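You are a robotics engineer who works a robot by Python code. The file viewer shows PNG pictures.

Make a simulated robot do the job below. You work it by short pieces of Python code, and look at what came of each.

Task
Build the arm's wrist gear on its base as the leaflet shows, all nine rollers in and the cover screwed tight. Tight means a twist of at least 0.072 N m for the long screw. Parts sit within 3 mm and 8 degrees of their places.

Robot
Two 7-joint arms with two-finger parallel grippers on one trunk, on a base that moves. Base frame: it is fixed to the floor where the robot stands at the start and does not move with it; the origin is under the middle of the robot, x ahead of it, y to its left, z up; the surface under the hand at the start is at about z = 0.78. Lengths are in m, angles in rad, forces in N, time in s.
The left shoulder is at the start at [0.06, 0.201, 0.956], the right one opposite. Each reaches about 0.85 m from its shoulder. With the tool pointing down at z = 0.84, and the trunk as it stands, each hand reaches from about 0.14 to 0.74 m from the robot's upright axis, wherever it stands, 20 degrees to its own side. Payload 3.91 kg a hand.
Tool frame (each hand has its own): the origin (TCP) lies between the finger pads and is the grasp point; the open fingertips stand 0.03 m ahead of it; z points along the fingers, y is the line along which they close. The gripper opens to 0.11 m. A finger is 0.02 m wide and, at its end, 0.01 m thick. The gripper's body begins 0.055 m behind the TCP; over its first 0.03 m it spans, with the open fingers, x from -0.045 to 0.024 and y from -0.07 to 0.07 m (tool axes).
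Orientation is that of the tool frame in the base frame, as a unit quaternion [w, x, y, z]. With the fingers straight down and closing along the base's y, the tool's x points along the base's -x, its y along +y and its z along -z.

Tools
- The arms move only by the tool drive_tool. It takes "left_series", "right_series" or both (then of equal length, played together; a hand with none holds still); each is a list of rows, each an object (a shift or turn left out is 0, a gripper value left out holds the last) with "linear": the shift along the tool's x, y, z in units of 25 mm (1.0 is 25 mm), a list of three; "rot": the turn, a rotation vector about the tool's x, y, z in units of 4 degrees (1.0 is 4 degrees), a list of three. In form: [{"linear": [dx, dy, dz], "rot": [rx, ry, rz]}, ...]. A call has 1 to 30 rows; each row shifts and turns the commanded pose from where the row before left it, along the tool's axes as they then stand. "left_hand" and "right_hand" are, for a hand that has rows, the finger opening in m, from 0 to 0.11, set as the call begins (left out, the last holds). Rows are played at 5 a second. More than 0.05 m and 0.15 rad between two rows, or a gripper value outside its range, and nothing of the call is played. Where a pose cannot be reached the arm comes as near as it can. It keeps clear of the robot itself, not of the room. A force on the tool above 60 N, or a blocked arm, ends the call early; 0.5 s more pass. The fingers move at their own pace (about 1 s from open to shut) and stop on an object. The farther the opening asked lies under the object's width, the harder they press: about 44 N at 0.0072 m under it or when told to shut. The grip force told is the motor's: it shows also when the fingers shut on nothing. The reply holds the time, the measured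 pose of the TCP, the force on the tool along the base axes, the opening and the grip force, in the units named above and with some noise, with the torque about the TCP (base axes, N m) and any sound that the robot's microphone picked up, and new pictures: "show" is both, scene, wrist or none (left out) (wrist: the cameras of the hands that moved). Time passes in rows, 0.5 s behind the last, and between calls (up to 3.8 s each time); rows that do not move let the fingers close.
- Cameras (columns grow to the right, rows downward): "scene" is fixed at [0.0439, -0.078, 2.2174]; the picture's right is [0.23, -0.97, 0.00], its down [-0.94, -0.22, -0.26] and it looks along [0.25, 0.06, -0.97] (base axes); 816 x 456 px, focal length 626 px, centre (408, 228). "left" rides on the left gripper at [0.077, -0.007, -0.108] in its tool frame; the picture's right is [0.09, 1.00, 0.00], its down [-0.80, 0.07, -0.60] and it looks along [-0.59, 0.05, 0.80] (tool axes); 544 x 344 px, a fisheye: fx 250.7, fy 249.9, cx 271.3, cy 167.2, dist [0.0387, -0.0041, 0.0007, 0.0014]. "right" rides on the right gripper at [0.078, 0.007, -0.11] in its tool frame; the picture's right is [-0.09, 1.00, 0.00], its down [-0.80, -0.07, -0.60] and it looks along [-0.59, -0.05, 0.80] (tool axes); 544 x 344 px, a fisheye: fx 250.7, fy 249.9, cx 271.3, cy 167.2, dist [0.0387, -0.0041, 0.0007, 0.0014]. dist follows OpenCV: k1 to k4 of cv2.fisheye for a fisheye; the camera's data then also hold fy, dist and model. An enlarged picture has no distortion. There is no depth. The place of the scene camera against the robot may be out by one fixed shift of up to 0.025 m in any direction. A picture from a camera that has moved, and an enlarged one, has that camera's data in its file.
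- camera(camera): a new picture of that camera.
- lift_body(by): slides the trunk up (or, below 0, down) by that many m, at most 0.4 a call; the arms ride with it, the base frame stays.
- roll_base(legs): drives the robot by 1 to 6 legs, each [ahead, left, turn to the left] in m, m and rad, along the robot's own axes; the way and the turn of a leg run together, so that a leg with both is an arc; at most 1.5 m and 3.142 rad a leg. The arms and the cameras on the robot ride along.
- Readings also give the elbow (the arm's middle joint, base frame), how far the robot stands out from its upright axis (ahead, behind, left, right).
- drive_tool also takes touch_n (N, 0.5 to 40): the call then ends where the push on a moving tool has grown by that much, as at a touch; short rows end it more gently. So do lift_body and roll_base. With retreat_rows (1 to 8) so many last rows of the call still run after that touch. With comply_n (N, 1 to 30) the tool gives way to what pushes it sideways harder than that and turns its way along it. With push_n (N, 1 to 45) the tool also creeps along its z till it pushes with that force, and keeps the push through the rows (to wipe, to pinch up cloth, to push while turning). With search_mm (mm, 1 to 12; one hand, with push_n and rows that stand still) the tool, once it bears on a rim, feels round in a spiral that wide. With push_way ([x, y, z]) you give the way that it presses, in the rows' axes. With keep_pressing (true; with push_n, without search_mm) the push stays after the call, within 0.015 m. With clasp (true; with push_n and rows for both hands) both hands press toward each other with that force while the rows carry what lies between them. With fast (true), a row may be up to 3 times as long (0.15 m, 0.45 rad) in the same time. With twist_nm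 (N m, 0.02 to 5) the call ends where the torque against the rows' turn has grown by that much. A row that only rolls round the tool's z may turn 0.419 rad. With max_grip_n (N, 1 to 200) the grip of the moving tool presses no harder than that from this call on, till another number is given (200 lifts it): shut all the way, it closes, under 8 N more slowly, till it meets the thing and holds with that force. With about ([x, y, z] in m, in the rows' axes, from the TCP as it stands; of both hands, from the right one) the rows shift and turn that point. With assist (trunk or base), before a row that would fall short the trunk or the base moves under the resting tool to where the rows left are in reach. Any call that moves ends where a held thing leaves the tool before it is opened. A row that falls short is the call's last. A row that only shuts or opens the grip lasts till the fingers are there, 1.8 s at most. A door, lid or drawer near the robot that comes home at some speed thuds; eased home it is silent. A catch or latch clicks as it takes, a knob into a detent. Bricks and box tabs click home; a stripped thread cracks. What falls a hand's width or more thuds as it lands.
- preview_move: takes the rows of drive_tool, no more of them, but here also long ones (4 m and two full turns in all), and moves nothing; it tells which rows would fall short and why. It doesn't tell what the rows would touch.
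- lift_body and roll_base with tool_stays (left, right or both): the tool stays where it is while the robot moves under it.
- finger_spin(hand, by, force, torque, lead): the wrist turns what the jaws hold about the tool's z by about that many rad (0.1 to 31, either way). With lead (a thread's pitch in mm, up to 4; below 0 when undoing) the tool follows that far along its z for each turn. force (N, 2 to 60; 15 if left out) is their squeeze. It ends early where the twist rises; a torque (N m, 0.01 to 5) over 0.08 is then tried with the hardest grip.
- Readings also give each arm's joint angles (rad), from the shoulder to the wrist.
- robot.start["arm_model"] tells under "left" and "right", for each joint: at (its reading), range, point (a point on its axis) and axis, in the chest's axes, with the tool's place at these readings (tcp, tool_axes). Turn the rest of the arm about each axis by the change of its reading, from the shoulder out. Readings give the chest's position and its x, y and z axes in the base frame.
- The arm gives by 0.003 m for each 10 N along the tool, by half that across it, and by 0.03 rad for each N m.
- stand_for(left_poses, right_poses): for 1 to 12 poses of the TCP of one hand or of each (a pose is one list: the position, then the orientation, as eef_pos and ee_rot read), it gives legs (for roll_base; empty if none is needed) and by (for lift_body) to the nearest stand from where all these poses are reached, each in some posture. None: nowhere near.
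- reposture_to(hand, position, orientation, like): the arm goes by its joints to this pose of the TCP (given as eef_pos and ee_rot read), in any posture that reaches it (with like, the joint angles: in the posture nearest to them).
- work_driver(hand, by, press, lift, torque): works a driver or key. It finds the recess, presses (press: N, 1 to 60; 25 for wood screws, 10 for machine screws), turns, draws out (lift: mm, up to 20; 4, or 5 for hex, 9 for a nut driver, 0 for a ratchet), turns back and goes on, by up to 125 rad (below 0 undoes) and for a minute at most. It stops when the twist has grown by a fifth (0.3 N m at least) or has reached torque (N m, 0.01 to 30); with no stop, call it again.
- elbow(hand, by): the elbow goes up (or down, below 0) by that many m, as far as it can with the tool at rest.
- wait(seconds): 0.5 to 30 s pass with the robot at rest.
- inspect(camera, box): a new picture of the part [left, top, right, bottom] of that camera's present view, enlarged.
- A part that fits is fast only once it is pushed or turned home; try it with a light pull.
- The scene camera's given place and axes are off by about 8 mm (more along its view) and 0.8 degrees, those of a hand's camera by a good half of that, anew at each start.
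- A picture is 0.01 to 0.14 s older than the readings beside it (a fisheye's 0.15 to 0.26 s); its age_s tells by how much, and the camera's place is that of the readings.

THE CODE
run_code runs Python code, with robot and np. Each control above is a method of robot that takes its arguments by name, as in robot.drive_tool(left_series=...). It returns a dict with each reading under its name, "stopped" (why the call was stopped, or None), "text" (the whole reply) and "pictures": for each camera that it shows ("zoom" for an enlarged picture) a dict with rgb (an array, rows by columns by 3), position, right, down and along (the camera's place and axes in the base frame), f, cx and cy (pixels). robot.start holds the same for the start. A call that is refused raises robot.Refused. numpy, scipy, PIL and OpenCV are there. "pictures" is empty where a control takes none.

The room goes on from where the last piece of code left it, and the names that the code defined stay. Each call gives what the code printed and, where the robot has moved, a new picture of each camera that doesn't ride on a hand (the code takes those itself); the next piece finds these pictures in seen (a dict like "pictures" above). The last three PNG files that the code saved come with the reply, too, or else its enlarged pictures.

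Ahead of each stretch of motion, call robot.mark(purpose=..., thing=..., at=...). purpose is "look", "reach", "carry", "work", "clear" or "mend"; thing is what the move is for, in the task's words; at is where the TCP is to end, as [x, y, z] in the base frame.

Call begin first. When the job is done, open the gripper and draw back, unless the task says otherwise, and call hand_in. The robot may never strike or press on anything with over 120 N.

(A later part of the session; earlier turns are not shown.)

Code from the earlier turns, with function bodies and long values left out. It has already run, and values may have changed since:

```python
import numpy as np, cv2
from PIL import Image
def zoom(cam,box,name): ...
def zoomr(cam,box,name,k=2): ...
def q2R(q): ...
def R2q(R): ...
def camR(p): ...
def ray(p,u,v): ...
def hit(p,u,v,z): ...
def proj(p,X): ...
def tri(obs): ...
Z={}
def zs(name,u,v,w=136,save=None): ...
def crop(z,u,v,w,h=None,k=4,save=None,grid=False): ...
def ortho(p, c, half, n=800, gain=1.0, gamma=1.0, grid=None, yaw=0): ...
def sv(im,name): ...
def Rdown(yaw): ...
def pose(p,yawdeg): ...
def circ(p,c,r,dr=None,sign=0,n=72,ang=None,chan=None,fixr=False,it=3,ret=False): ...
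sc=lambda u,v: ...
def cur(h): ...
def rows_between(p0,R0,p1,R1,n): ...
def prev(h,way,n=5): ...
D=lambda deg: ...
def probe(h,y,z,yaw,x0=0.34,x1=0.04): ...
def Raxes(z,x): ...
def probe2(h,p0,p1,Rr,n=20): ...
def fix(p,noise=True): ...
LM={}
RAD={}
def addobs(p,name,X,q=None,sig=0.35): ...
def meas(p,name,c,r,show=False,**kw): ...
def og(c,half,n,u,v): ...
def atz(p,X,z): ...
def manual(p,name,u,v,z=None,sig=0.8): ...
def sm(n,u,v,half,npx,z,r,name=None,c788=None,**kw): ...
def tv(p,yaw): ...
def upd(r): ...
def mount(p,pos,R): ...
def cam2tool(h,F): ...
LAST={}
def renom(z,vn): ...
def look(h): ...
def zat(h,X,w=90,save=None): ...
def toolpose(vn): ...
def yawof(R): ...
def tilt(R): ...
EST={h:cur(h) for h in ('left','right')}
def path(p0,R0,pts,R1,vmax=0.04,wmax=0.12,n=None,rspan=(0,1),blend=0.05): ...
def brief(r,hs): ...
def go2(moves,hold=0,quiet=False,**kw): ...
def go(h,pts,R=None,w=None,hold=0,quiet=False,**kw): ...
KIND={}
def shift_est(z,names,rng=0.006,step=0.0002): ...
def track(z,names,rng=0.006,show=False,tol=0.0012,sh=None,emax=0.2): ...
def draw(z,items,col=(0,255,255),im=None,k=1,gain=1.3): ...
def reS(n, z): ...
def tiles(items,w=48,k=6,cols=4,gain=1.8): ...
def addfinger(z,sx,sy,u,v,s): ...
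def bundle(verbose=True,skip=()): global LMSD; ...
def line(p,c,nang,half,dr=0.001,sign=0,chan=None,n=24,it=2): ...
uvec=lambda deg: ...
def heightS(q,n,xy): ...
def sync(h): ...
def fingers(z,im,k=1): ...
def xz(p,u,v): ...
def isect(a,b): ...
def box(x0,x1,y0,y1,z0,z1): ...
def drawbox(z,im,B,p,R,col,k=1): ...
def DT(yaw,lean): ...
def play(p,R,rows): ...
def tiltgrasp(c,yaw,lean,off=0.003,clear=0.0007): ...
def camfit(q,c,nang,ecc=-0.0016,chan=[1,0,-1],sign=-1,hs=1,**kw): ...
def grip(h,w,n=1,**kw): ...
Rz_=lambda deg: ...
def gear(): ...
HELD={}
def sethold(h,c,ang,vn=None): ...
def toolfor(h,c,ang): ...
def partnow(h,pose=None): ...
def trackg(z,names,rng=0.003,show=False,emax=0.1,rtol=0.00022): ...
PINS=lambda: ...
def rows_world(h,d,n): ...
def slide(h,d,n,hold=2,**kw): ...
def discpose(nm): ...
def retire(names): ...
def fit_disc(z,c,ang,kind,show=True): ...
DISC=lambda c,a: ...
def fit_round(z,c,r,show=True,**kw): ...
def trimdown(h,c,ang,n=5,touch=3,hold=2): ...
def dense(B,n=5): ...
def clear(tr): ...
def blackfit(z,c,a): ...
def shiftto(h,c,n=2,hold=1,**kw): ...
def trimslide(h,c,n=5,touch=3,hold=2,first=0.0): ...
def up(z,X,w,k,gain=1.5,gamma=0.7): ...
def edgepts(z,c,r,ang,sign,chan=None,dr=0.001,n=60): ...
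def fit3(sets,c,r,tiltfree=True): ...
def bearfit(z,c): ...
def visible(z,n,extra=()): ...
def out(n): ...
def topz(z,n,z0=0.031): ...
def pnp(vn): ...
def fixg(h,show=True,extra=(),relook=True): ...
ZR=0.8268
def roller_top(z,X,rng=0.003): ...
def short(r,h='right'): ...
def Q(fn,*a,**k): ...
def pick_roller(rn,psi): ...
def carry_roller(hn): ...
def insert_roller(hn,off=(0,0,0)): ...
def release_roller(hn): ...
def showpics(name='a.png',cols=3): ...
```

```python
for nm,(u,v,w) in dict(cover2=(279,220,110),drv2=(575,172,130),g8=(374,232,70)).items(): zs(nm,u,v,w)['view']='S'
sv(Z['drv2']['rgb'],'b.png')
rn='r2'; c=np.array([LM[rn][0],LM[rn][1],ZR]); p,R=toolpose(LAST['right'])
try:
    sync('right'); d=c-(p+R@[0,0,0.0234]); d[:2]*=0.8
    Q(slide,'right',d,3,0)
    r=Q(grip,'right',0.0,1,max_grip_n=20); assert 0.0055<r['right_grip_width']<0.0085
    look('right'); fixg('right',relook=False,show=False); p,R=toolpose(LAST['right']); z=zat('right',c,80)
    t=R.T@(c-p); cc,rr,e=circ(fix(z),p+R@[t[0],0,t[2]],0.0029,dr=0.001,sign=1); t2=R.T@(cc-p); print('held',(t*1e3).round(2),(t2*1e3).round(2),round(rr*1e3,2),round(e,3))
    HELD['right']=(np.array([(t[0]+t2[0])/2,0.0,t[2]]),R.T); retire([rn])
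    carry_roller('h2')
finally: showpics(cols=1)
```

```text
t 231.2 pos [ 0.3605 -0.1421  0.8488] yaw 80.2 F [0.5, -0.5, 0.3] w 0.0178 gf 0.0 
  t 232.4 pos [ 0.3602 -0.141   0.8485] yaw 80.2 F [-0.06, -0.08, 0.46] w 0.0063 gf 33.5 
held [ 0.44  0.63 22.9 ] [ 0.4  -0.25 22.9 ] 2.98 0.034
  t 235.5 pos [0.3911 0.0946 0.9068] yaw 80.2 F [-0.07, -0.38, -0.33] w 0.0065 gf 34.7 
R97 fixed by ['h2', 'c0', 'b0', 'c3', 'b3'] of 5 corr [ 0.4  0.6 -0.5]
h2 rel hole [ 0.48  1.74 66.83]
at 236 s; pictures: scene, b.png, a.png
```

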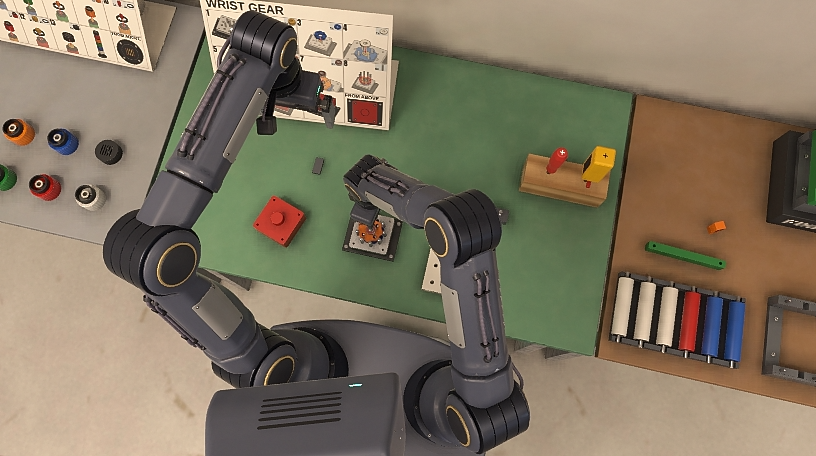

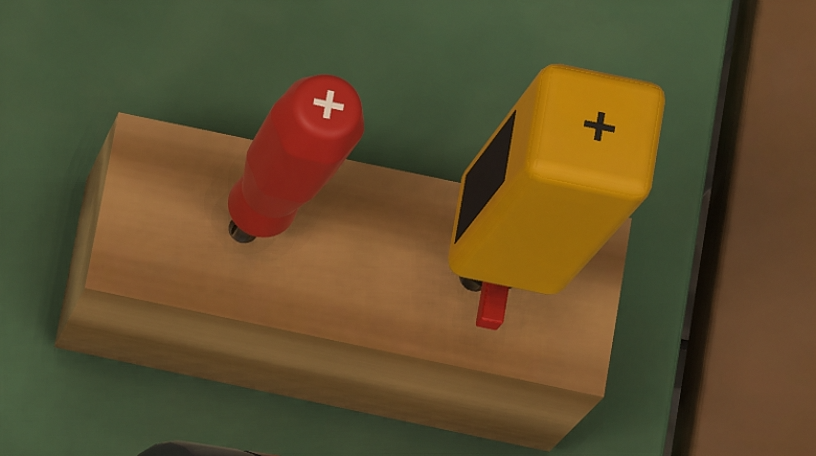

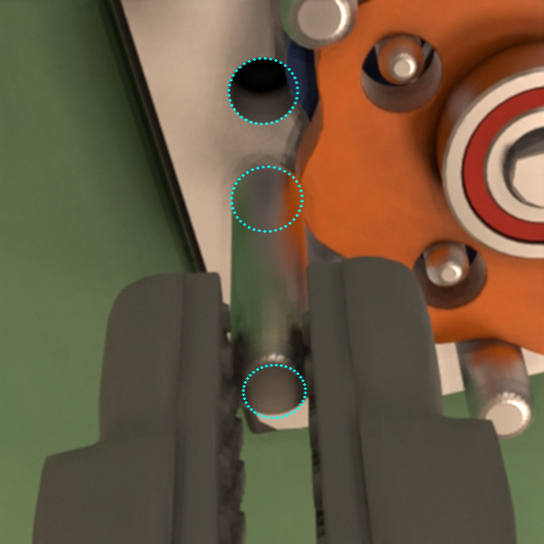

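```python
try:
    dz=insert_roller('h2',off=(0,0,0.0002)); assert dz<0.034
    release_roller('h2')
finally: showpics(cols=1)
FL=look('left'); sv(cv2.resize(FL['rgb'],None,fx=1.5,fy=1.5),'b.png')
```

```text
t 238.5 pos [0.3912 0.0953 0.8719] yaw 80.2 F [-0.04, -0.47, -0.47] w 0.0065 gf 34.5 
R98 fixed by ['c0', 'b0', 'c3', 'b3'] of 4 corr [ 0.1 -0.2 -0.1]
h2 rel hole [ 0.44  1.16 31.79]
  t 239.5 pos [0.3912 0.0949 0.8723] yaw 80.2 F [-0.14, -0.36, -0.16] w 0.0127 gf 0.2 
h2 top (array([ 0.17, -0.04, 31.16]), np.float64(3.01), np.float64(0.044))
at 240 s; pictures: scene, a.png, b.png
```

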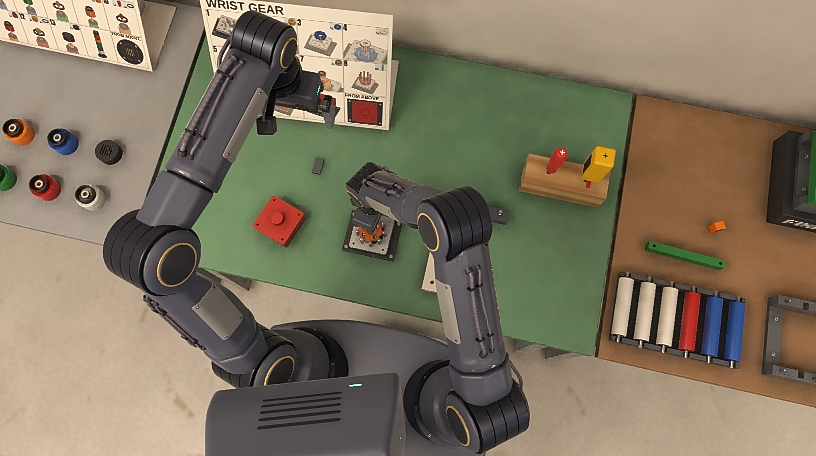

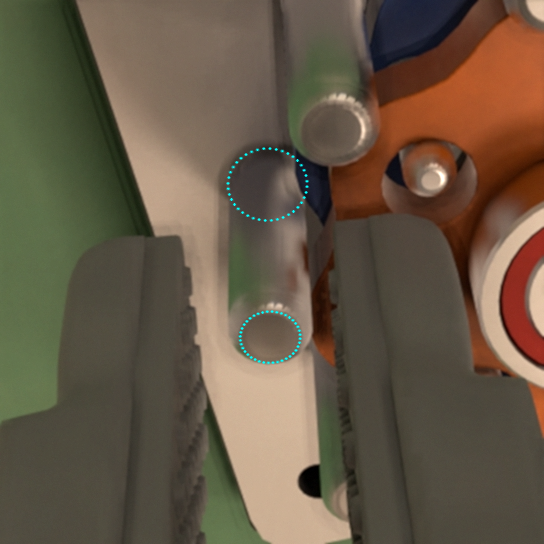

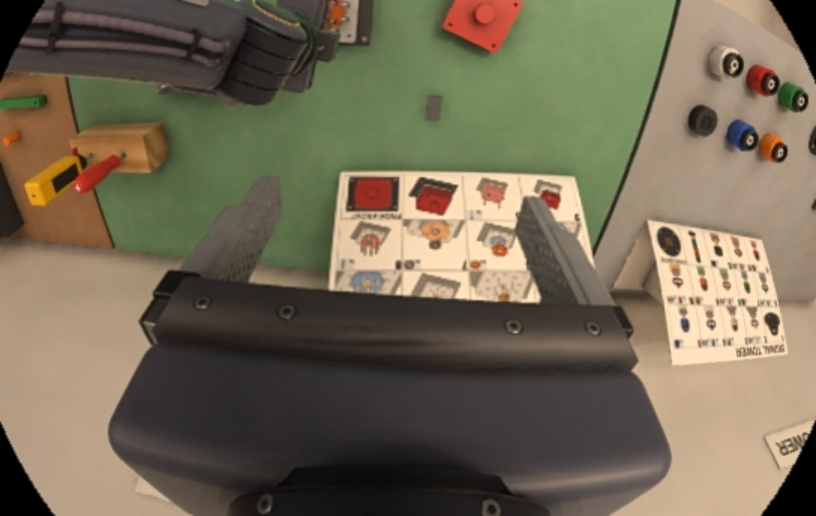

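```python
zc=zat('left',[0.345,0.31,0.82],70); Z['Lcov']=zc
zd=zat('left',[0.60,-0.33,0.92],110); Z['Ldrv']=zd
sv(np.hstack([draw(zc,[],k=1.6,gain=1.1),draw(zd,[],k=1.6,gain=1.4)]),'a.png')
sv(draw(Z['cover2'],[],k=1.6,gain=1.1),'b.png')
```

```text
at 240 s; pictures: a.png, b.png
```

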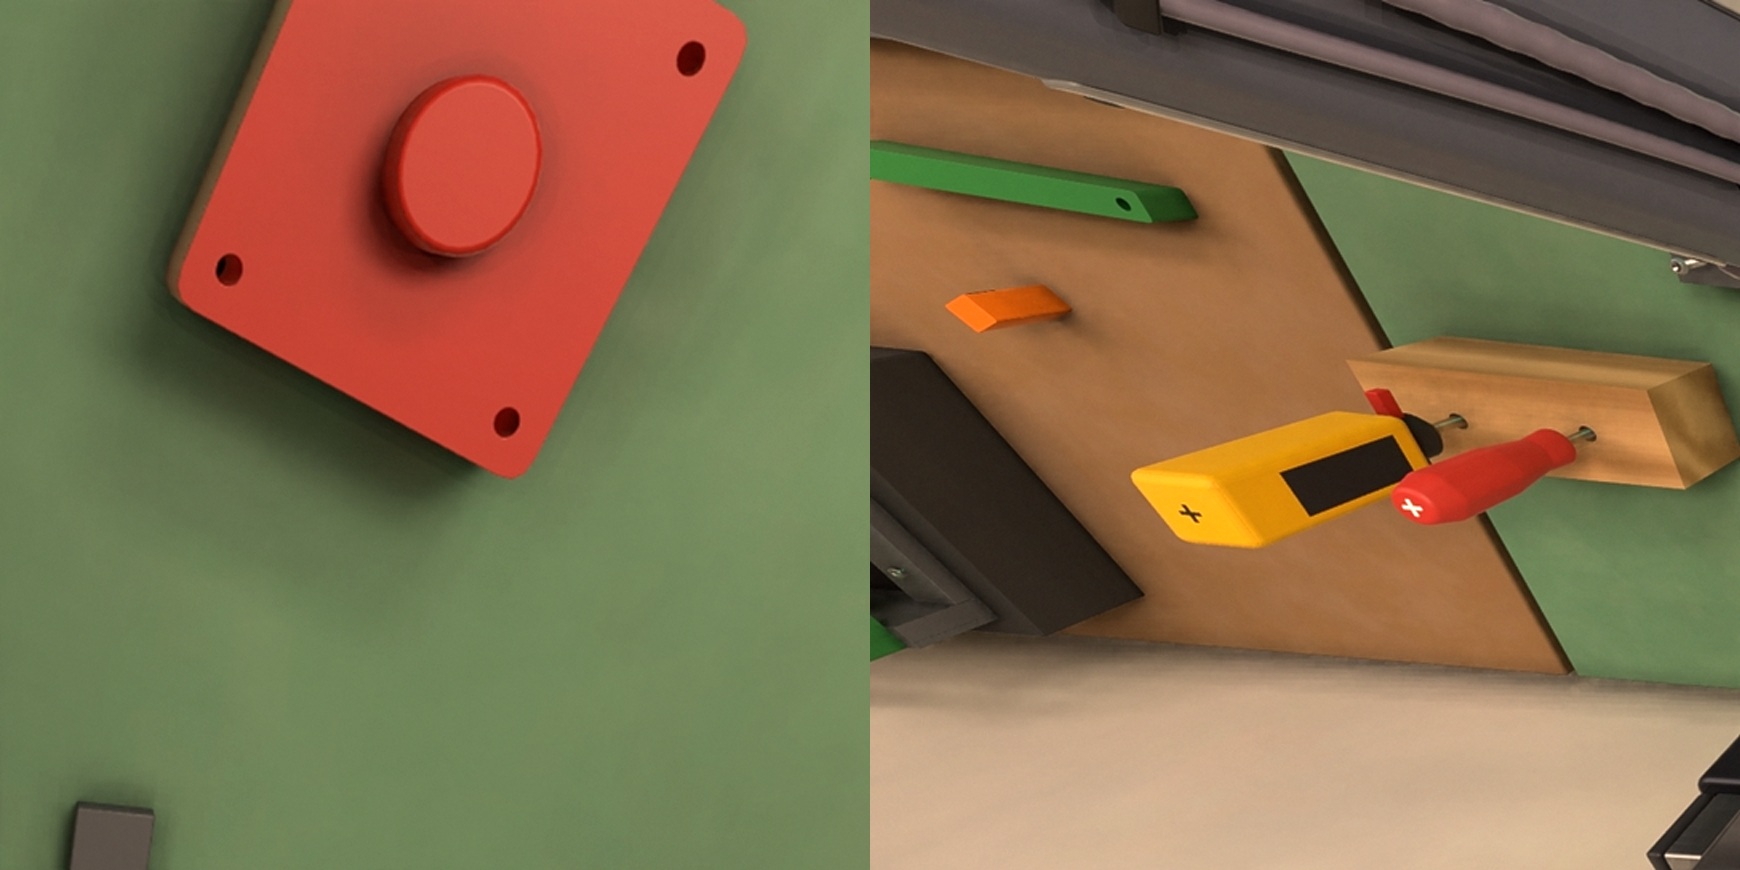

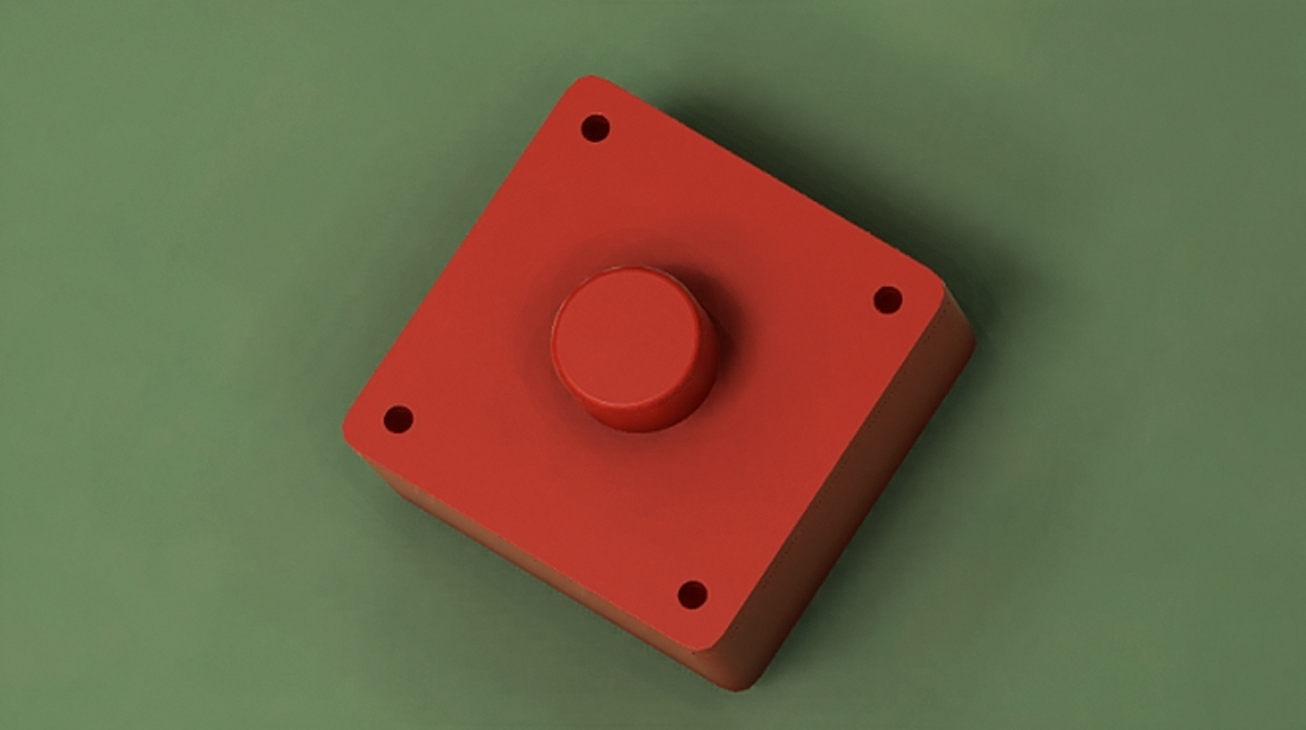

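```python
zs_=Z['cover2']; fixg('left',relook=False)
for i,(u,v) in enumerate([(888,300),(595,128),(398,419),(692,595)]):
    KIND[f'k{i}']=dict(sign=1,chan=[1.,0,0]); meas(zs_,f'k{i}',hit(fix(zs_),u/1.6,v/1.6,0.818),0.0027,dr=0.001,show=True,**KIND[f'k{i}'])
for n,(u,v) in dict(k0=(229,269),k1=(507,422),k2=(691,58)).items():
    meas(zc,n,hit(fix(zc),u/1.6,v/1.6,0.818),0.0027,dr=0.001,show=True,**KIND[n])
print('knob top',tri([(fix(zs_),627/1.6,336/1.6),(fix(zc),470/1.6,165/1.6)]))
print('side height',hit(fix(zs_),700/1.6,652/1.6,0.818),hit(fix(zs_),738/1.6,692/1.6,0.7805))
zD=Z['drv2']; L=lambda u,v:(fix(zd),(u-870)/1.6,v/1.6); S=lambda u,v:(fix(zD),u,v)
for nm,a,b in (('ytop',S(599.5,126),L(1189,513)),('rtop',S(328,104),L(1411,508)),('rhole',S(242,230),L(1586,434)),('yhole',S(472,280),L(1457,422)),('stand corner',S(85,289),L(1648,390)),('stand c2',S(604,397),L(1347,360)),('pad top far',S(516,111),L(1310,517)),('pad low near',S(455,244),L(1394,435))):
    X,e=tri([a,b]); print(nm,X,round(e[0]*1e3,2))
bundle(); GC,gy=gear(); print([LM[f'k{i}'] for i in range(4)],[((LM[f'c{i}']-GC)*1e3).round(2) for i in range(4)],[LM[f's{i}'] for i in range(4)])
```

```text
L7 fixed by ['c1', 'b1'] of 3 corr [-0.2 -0.2  0. ]
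S k0 [0.3641 0.2731 0.818 ] 2.75 0.075
S k1 [0.3854 0.3386 0.818 ] 2.79 0.073
S k2 [0.3199 0.3598 0.818 ] 2.78 0.064
S k3 [0.2986 0.2944 0.818 ] 2.77 0.065
L7 k0 [0.3643 0.2732 0.818 ] 2.79 0.07
L7 k1 [0.3856 0.3384 0.818 ] 2.8 0.077
L7 k2 [0.3203 0.3597 0.818 ] 2.77 0.068
knob top (array([0.3421, 0.3162, 0.8355]), [np.float64(0.0001212133353427227), np.float64(0.00012121333534260108)])
side height [0.2882 0.29   0.818 ] [0.2887 0.2902 0.7805]
ytop [ 0.5779 -0.3541  1.0062] 0.5
rtop [ 0.5794 -0.2714  0.9767] 0.28
rhole [ 0.5791 -0.2685  0.8517] 0.01
yhole [ 0.5788 -0.3532  0.8517] 0.52
stand corner [ 0.5455 -0.2171  0.8475] 0.21
stand c2 [ 0.5453 -0.4071  0.8486] 0.38
pad top far [ 0.5913 -0.3332  0.9757] 0.01
pad low near [ 0.5666 -0.3334  0.9106] 0.16
scene [-5.36  1.83 -3.99  9.39  6.7  -5.26] sd [1.87 1.89 1.31 1.32 1.41 0.47]
left [  5.62   3.06 -11.14   6.26   3.56   2.49] sd [0.32 0.21 0.36 0.8  1.17 0.88]
right [ 8.95 -2.29 -6.81 -0.45 -0.59  8.75] sd [0.17 0.13 0.25 0.58 0.8  0.51]
finger [9.6878 0.8325] max res 0.26 cost 408/1156 res mm median 0.041 [(('R85', 'b3'), 1.14), (('R1', 'wash_old'), 0.47), (('R80', 'c2'), 0.46), (('R86', 'b3'), 0.45)]
[array([0.3644, 0.2733, 0.8168]), array([0.3857, 0.3387, 0.8173]), array([0.3202, 0.3601, 0.8167]), array([0.2986, 0.2944, 0.818 ])] [array([ 34.48, -34.47,  -0.02]), array([34.48, 34.48, -0.01]), array([-34.48,  34.47,   0.02]), array([-34.46, -34.47,  -0.06])] [array([ 0.4698, -0.0617,  0.8319]), array([ 0.47  , -0.1018,  0.8317]), array([ 0.4698, -0.1413,  0.832 ]), array([ 0.4698, -0.1814,  0.8317])]
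at 240 s; pictures: 751_zoom.png, 752_zoom.png
```

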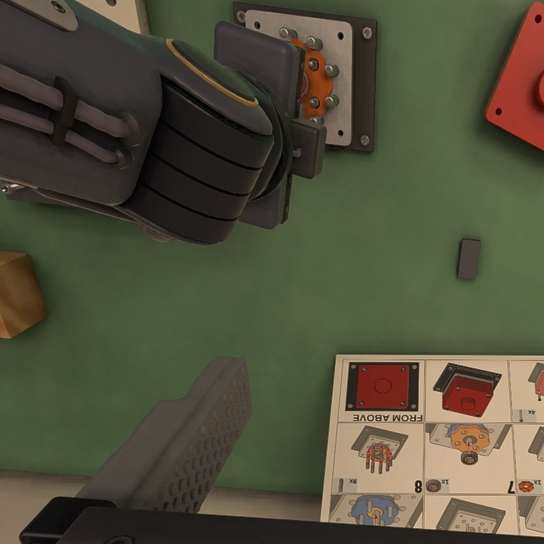

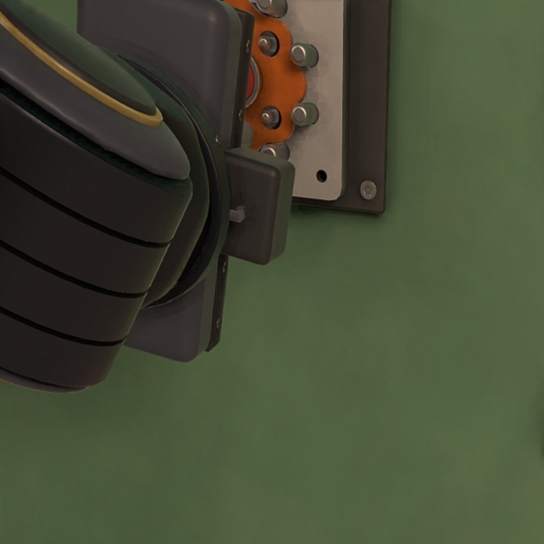

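```python
sync('right'); p0=EST['right'][0]; pd=np.array([0.578,-0.354,1.052])
pts=[p0+[0,0,0.055],[0.53,-0.24,1.075],pd]
rows=path(*EST['right'],pts,D(0),rspan=(0.12,0.9),blend=0.08); print(len(rows),robot.preview_move(right_series=rows+rows_world('right',[0,0,-0.095],1))['text'])
robot.mark(purpose='reach',thing='electric driver',at=[0.578,-0.354,0.96])
r=go('right',pts,D(0),rspan=(0.12,0.9),blend=0.08,hold=2,w=0.013)
F=look('right'); z=zat('right',[0.57,-0.354,0.92],130); Z['Rd1']=z
z2=zat('right',[0.555,-0.354,0.895],50); Z['Rd2']=z2
sv(np.hstack([draw(z,[],k=1.6,gain=1.3),draw(z2,[],k=1.6,gain=1.3)]),'a.png')
zg=zs('g9',374,232,70); zg['view']='S'
sv(draw(zg,[(LM[f'h{i}']+[0,0,0.0313],0.0029) for i in range(9)],k=1.6,gain=1.2),'b.png')
```

```text
23 every row is in reach
right pos [ 0.5774 -0.3557  1.05  ] yaw 0.23 tilt [-0.34  0.23] F [-0.5, 0.4, -0.3] T [0.01, -0.04, -0.01] w 0.0127 gf 0.0
t 245.2 stopped None trunk [-0.571, 0.019] {'left_mean force': [-0.03, -0.07, 0.22], 'right_mean force': [-0.12, -0.31, 0.04], "right joints allow a turn about the tool's z of": [3.491, -2.967]}
at 245 s; pictures: scene, a.png, b.png
```

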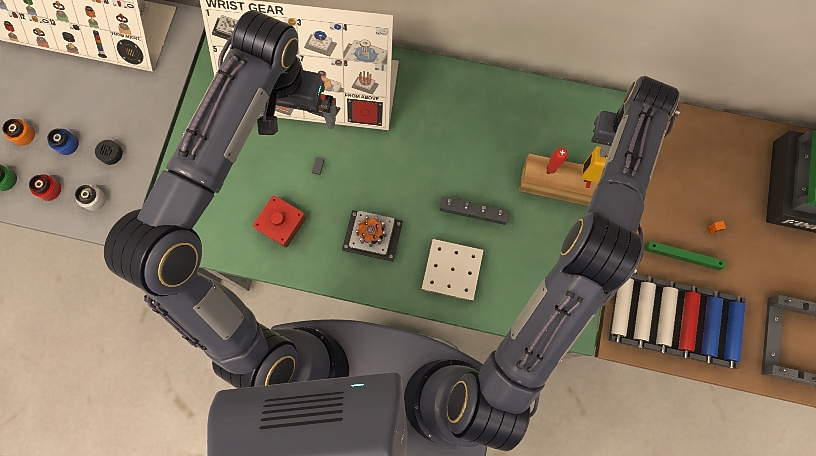

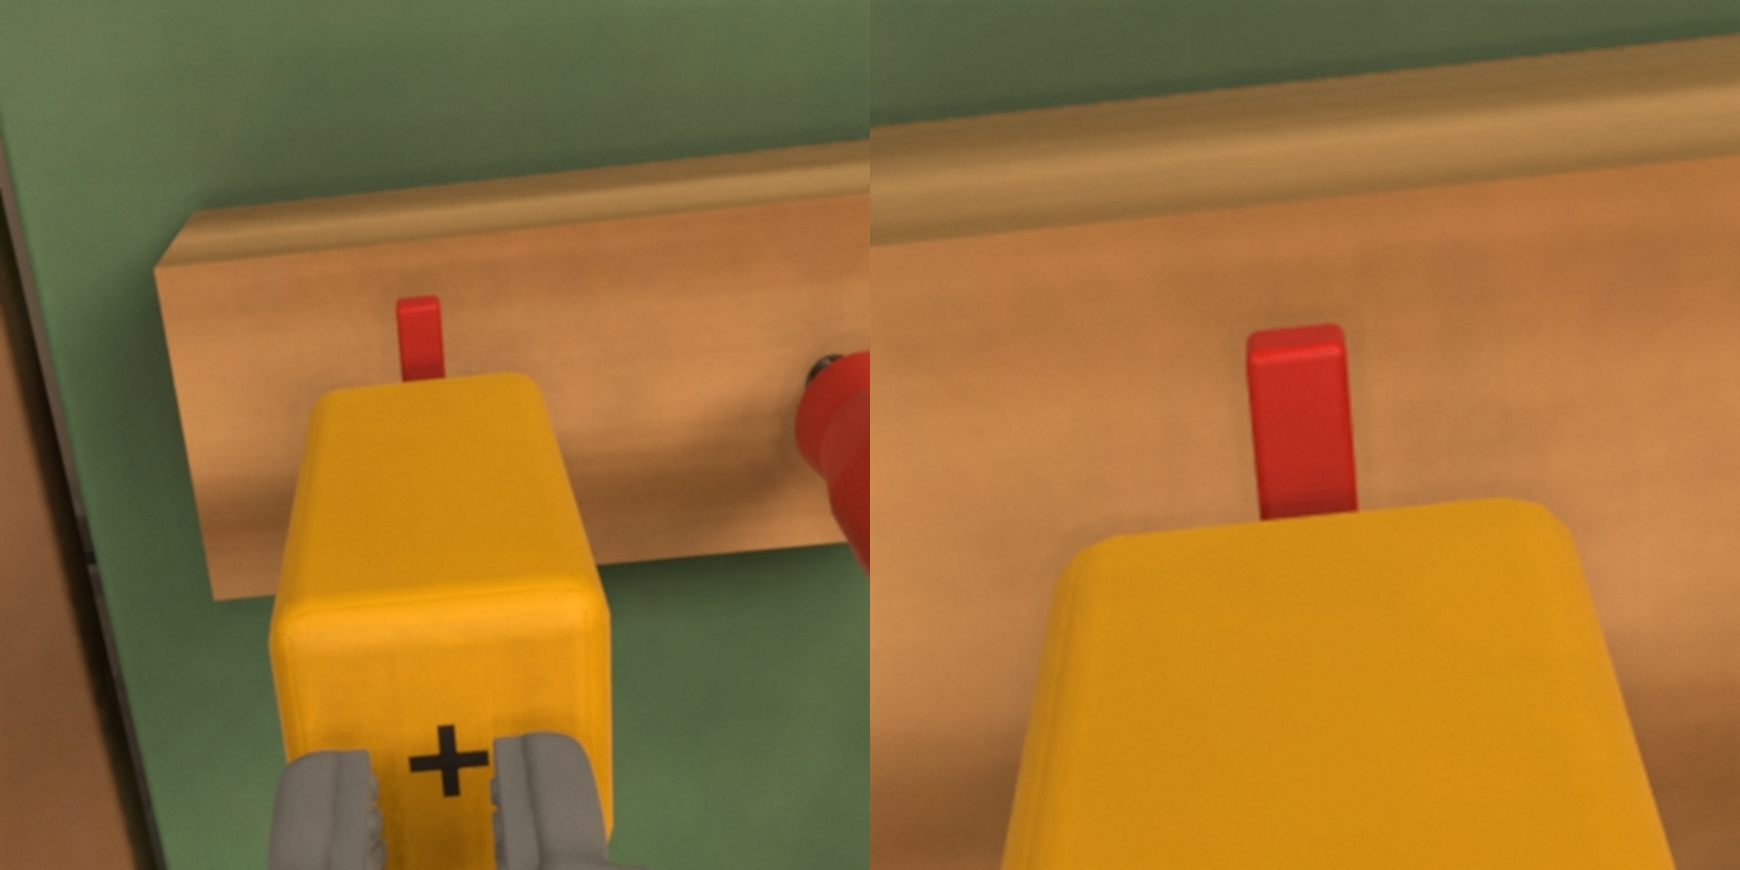

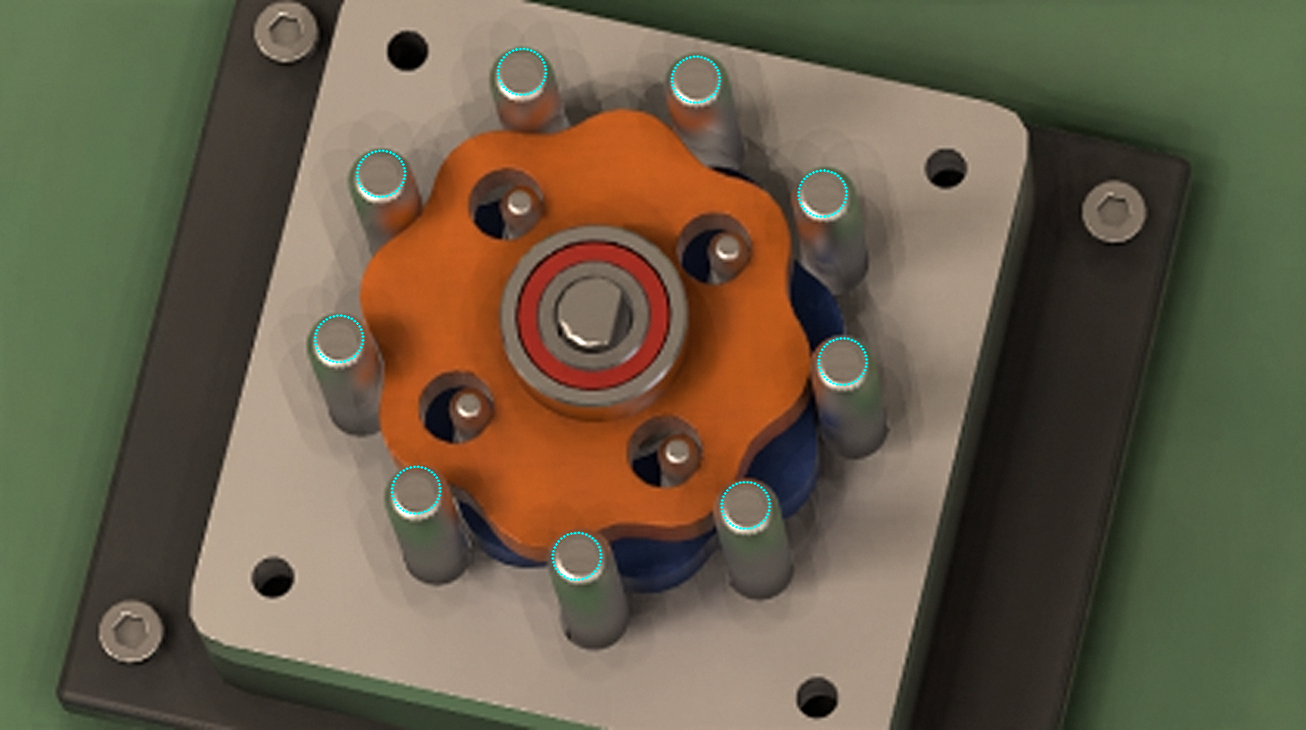

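```python
KS=[f'k{i}' for i in range(4)]
reS('k3',0.8169)
def covpose():
    P=np.array([LM[n] for n in KS]); c=P.mean(0); a=np.degrees(np.arctan2(P[:,1]-c[1],P[:,0]-c[0])); return c,np.mean((a-45+45)%90-45),np.linalg.norm(P-c,axis=1)*1e3
cC,aC,_=covpose(); print(cC,aC,_)
sync('left'); ph=np.array([cC[0],cC[1],0.8355+0.03+0.012]); Rh=D(aC-45)
pts=[ph+[0.015,-0.015,0.12],ph]
rows=path(*EST['left'],pts,Rh,rspan=(0,0.85),blend=0.1); print(len(rows),clear(play(*EST['left'],rows)),robot.preview_move(left_series=rows)['text'])
robot.mark(purpose='reach',thing='cover',at=[float(cC[0]),float(cC[1]),0.849])
r=go('left',pts,Rh,w=0.045,rspan=(0,0.85),blend=0.1,hold=3)
F=look('left'); fixg('left',relook=False); ims=[]
for n in KS:
    if visible(F,n): z=zat('left',LM[n],70); ok=track(z,[n],0.004,show=True); ims.append(draw(z,ok,gain=1.0))
bundle(); p,R=toolpose(LAST['left']); print(p,yawof(R),tilt(R),covpose())
z=zat('left',cC,170); sv(fingers(z,draw(z,[(LM[n],RAD[n]) for n in KS]+[(cC+[0,0,0.0185],0.0145)],k=1.6,gain=1.0),1.6),'a.png')
```

```text
[0.3423 0.3167 0.8169] -18.025652461166676 [48.6666 48.6263 48.7395 48.7387]
17 wall 0.380 leaflet 0.247 every row is in reach
left pos [0.3429 0.3156 0.8796] yaw -62.77 tilt [-0.16 -0.04] F [-0.4, -0.1, 0.1] T [-0.01, 0.02, 0.0] w 0.0449 gf 0.3
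t 249.7 stopped None trunk [-0.571, 0.019] {'left_mean force': [-0.05, -0.16, -0.04], 'right_mean force': [-0.01, -0.45, 0.28], "left joints allow a turn about the tool's z of": [2.443, -5.411]}
L8 k0 [-0.06 -1.48  0.  ] 2.82 0.03 
L8 k1 [-0.18 -0.78  0.  ] 2.81 0.027 
L8 k2 [-0.34 -1.03  0.  ] 2.86 0.017 
L8 k3 [-0.31 -1.28  0.  ] 2.85 0.018 
scene [-5.47  2.18 -4.16  9.15  6.59 -5.25] sd [1.83 1.86 1.28 1.29 1.38 0.46]
left [  5.63   3.06 -11.2    6.24   3.75   2.38] sd [0.3  0.21 0.35 0.79 1.12 0.82]
right [ 8.94 -2.3  -6.8  -0.44 -0.6   8.71] sd [0.17 0.13 0.25 0.57 0.8  0.51]
finger [9.6916 0.8386] max res 0.27 cost 411/1163 res mm median 0.041 [(('R85', 'b3'), 1.13), (('R1', 'wash_old'), 0.49), (('R80', 'c2'), 0.45), (('R86', 'b3'), 0.45)]
[0.3422 0.3158 0.8792] -62.8444858545943 [-0.0877  0.0774] (array([0.3421, 0.3163, 0.8179]), np.float64(-17.97564789055529), array([48.6289, 48.6646, 48.6606, 48.6546]))
at 250 s; pictures: scene, a.png
```

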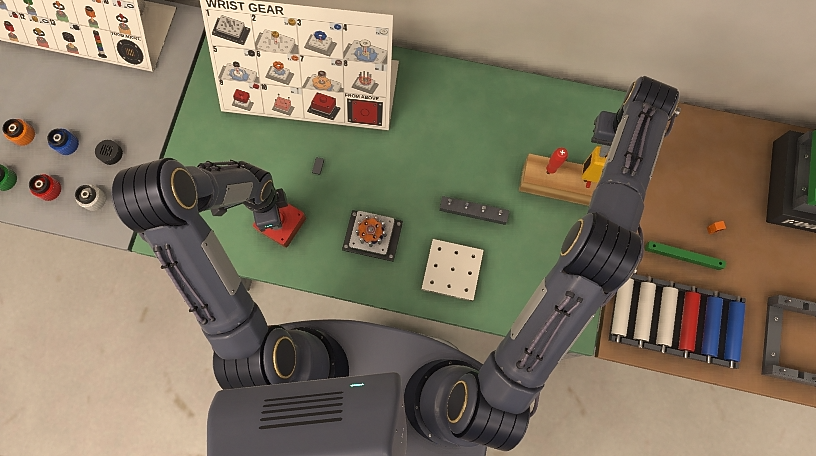

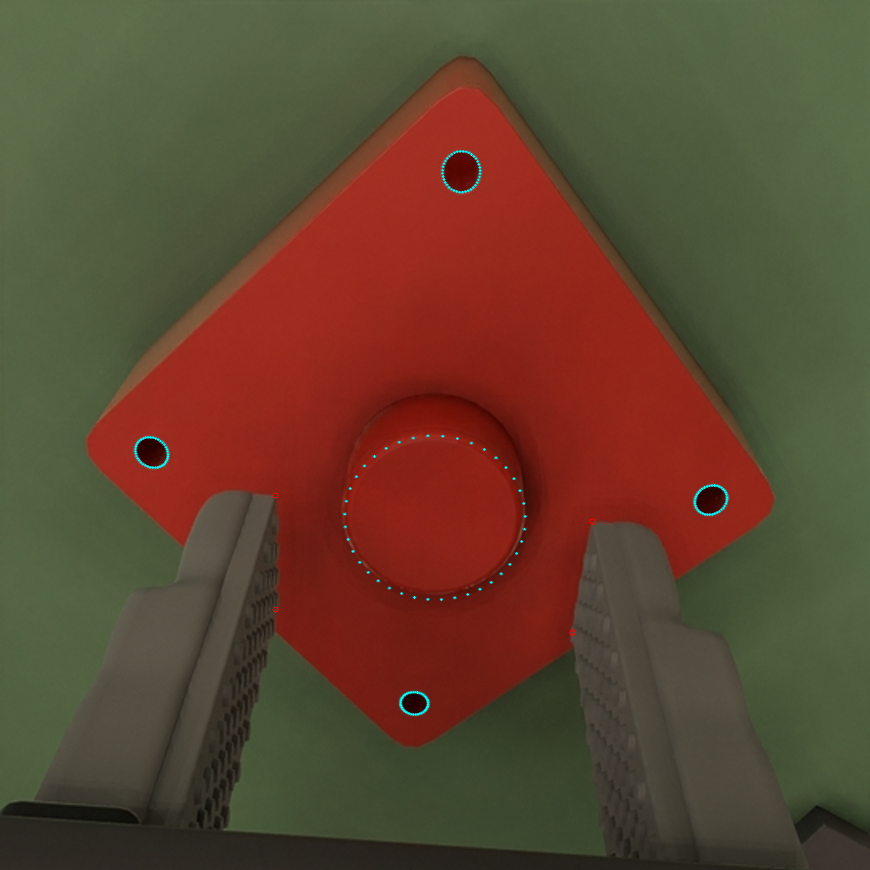

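```python
import inspect as _I
p=look('left'); print(LAST, type(p), p.keys() if hasattr(p,'keys') else None)
Image.fromarray(p['rgb']).resize((1088,688)).save('a.png')
z=zs('S_a',420,215,300,save='b.png')
print(covpose(), cur('left'), EST['left'])
```

```text
{'right': 'R100', 'left': 'L9'} <class 'dict'> dict_keys(['position', 'right', 'down', 'along', 'f', 'cx', 'cy', 'fy', 'dist', 'model', 'age_s', 'rgb', 'view'])
(array([0.3421, 0.3163, 0.8179]), np.float64(-17.97564789055529), array([48.6289, 48.6646, 48.6606, 48.6546])) (array([0.3429, 0.3156, 0.8796]), array([[-0.4575,  0.8892, -0.0027],
       [ 0.8892,  0.4575, -0.0007],
       [ 0.0007, -0.0027, -1.    ]])) (array([0.3429, 0.3156, 0.8796]), array([[-0.4575,  0.8892, -0.0027],
       [ 0.8892,  0.4575, -0.0007],
       [ 0.0007, -0.0027, -1.    ]]))
at 250 s; pictures: a.png, b.png
```

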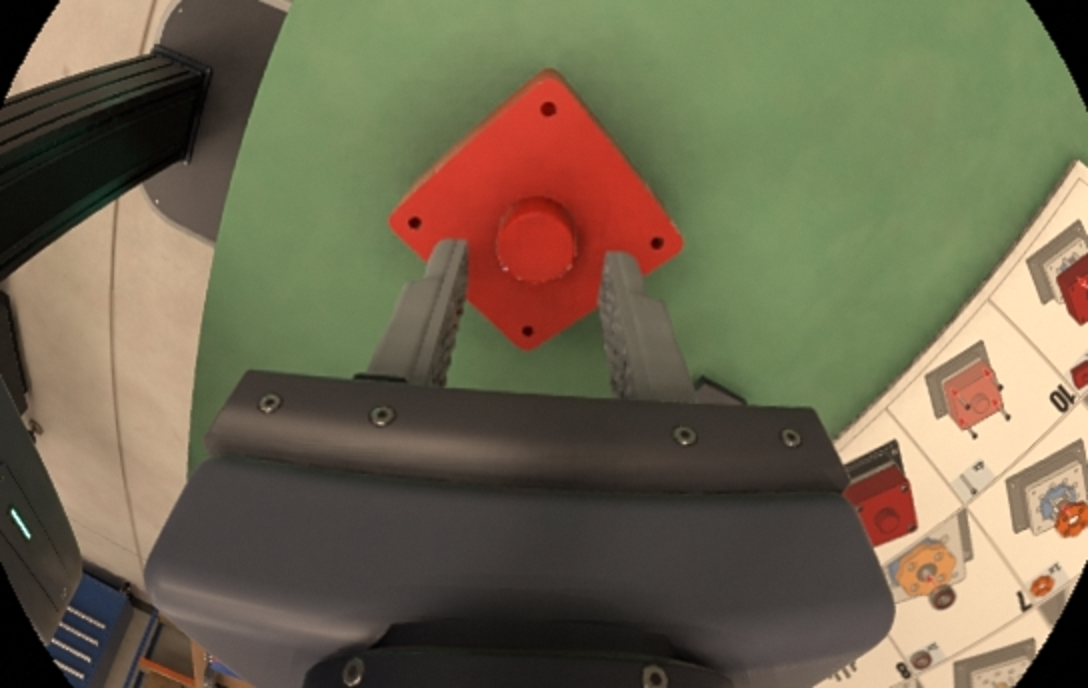

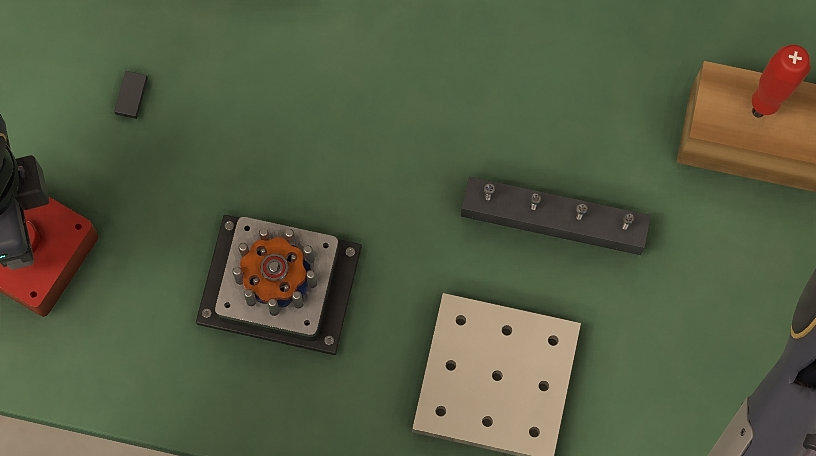

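```python
z=robot.inspect(camera='left',box=[410,150,530,290])['pictures']['zoom']; sv(np.rot90(z['rgb'],2).copy(),'a.png')
z=zat('left',[0.3421,0.3163,0.825],170,save='b.png')
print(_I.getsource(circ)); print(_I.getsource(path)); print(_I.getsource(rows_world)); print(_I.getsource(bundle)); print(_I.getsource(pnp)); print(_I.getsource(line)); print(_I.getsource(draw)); print(KIND['k0'],RAD['k0'])
```

```text
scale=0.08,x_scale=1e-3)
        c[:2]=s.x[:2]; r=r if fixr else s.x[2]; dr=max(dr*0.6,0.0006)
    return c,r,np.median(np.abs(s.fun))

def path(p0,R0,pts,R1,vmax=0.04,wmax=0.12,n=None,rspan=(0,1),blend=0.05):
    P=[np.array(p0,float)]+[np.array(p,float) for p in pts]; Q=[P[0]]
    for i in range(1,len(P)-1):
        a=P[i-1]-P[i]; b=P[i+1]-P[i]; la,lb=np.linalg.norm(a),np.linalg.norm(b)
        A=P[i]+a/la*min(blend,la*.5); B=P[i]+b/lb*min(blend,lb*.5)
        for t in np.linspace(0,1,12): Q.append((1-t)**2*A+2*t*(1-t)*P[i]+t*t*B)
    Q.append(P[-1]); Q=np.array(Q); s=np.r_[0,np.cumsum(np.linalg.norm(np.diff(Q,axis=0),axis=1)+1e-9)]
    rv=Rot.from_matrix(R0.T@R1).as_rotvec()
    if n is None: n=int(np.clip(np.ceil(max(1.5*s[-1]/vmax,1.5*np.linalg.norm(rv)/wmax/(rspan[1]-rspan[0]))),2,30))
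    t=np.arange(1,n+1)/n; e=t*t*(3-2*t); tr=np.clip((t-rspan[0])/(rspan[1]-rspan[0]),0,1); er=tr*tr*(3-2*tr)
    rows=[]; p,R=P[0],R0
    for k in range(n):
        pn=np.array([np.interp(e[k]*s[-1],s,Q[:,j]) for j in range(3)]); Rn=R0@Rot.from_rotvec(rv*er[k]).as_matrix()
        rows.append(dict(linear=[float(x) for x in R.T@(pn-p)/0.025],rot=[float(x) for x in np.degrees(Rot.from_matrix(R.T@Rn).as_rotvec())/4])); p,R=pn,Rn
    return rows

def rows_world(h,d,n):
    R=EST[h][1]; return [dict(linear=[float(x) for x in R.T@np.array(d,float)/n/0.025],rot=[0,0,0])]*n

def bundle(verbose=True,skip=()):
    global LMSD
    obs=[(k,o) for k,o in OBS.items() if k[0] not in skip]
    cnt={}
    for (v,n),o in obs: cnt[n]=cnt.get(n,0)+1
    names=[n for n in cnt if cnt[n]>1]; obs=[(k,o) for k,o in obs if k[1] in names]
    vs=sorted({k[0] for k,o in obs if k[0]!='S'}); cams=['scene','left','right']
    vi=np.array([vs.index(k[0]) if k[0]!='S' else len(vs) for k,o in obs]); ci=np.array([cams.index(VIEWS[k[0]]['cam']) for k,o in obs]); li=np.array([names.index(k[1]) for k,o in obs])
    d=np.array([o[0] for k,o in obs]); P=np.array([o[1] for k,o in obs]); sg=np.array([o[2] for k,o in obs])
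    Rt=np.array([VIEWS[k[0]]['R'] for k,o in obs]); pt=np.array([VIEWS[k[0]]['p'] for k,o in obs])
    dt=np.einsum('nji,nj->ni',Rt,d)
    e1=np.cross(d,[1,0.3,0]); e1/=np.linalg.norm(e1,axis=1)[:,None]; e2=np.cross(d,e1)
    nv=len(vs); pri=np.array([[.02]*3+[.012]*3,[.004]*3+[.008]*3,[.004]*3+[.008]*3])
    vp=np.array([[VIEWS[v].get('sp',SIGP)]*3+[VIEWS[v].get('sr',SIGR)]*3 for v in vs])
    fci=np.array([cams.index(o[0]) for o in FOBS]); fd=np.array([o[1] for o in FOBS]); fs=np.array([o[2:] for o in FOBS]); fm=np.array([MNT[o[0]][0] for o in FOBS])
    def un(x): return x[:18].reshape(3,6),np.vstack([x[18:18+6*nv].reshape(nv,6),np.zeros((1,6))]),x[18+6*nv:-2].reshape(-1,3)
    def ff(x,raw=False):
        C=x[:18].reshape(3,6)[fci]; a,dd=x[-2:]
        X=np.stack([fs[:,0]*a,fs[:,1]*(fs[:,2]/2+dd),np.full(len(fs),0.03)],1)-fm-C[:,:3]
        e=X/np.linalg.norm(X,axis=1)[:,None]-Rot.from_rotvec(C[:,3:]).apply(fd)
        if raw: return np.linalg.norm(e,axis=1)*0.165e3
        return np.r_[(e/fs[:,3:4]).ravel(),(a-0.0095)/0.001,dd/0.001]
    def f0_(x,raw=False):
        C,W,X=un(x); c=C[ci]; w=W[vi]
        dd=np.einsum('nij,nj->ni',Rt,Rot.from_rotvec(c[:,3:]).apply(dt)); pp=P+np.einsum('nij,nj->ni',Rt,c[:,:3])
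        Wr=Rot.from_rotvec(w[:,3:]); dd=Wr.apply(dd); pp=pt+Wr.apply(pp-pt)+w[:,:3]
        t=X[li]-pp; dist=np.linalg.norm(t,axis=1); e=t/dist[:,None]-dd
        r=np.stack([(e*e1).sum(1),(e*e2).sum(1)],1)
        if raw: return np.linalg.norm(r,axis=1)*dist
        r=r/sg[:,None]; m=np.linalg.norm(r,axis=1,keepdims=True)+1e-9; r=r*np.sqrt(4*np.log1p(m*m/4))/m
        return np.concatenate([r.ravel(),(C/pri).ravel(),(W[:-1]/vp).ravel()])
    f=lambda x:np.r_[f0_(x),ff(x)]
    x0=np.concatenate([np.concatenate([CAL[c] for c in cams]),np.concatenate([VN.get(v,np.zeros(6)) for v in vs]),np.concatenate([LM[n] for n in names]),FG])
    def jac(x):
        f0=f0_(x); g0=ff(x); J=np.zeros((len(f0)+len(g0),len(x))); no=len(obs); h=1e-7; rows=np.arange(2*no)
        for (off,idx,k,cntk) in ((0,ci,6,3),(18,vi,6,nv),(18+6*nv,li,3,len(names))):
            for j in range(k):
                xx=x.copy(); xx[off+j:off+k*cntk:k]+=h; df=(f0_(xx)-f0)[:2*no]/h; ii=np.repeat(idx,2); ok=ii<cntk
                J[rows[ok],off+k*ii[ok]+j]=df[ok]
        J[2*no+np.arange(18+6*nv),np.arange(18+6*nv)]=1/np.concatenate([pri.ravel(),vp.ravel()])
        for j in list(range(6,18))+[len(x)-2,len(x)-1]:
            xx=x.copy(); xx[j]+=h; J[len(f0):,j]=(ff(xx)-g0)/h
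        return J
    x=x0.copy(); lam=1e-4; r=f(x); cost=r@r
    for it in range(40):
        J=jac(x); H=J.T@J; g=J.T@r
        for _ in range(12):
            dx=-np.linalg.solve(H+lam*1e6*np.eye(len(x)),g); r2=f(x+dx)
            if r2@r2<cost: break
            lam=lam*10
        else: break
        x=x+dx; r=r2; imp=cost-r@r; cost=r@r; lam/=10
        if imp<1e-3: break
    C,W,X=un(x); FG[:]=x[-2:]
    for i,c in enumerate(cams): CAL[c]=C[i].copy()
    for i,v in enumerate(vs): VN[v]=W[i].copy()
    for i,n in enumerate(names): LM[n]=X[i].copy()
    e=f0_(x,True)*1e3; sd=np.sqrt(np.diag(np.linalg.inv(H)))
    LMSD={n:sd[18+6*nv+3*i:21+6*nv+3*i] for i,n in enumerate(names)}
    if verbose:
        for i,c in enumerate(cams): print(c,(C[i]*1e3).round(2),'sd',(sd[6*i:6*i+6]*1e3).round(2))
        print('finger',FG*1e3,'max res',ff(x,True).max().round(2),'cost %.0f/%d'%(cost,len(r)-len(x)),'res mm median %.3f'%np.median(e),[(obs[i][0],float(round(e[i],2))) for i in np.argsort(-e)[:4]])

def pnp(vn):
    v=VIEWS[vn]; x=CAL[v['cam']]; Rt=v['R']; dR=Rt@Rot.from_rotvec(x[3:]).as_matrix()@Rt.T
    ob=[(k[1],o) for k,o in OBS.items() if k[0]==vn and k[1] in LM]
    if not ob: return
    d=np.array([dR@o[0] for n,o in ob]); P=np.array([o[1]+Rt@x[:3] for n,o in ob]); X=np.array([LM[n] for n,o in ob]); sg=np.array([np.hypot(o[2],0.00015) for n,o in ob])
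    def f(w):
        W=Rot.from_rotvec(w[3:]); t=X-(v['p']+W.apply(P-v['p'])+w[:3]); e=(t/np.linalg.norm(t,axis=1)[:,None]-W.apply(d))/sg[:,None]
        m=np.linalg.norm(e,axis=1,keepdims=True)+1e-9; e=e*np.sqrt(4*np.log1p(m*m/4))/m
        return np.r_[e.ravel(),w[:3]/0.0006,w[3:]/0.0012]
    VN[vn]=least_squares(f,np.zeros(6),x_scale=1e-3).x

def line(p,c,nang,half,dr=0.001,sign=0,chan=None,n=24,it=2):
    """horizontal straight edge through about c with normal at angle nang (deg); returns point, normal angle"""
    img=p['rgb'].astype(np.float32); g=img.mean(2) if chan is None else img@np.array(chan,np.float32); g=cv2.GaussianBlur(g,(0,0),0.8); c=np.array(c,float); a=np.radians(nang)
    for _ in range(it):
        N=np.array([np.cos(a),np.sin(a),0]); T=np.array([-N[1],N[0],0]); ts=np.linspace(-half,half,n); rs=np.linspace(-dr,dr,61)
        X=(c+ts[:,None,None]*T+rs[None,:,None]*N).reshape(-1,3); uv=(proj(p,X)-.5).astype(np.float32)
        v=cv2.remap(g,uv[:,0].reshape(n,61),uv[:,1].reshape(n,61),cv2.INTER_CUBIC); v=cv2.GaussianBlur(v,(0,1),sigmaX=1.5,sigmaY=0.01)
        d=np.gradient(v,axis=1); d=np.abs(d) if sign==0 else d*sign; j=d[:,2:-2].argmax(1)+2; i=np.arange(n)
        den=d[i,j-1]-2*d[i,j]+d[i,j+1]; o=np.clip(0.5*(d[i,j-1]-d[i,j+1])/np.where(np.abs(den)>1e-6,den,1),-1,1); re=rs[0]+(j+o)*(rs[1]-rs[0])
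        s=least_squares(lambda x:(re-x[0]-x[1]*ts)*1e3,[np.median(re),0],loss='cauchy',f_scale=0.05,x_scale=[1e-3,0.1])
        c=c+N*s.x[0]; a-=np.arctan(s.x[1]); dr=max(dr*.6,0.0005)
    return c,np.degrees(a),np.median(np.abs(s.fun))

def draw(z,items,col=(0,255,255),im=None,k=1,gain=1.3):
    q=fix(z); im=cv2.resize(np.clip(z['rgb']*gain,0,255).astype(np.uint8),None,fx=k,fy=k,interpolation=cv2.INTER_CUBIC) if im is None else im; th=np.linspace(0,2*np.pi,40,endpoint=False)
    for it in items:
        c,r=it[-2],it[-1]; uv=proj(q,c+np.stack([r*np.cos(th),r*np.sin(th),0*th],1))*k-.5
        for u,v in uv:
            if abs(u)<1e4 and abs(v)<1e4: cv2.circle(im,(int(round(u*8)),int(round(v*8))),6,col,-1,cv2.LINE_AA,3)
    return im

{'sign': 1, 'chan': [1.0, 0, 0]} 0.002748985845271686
at 250 s; pictures: a.png, b.png
```

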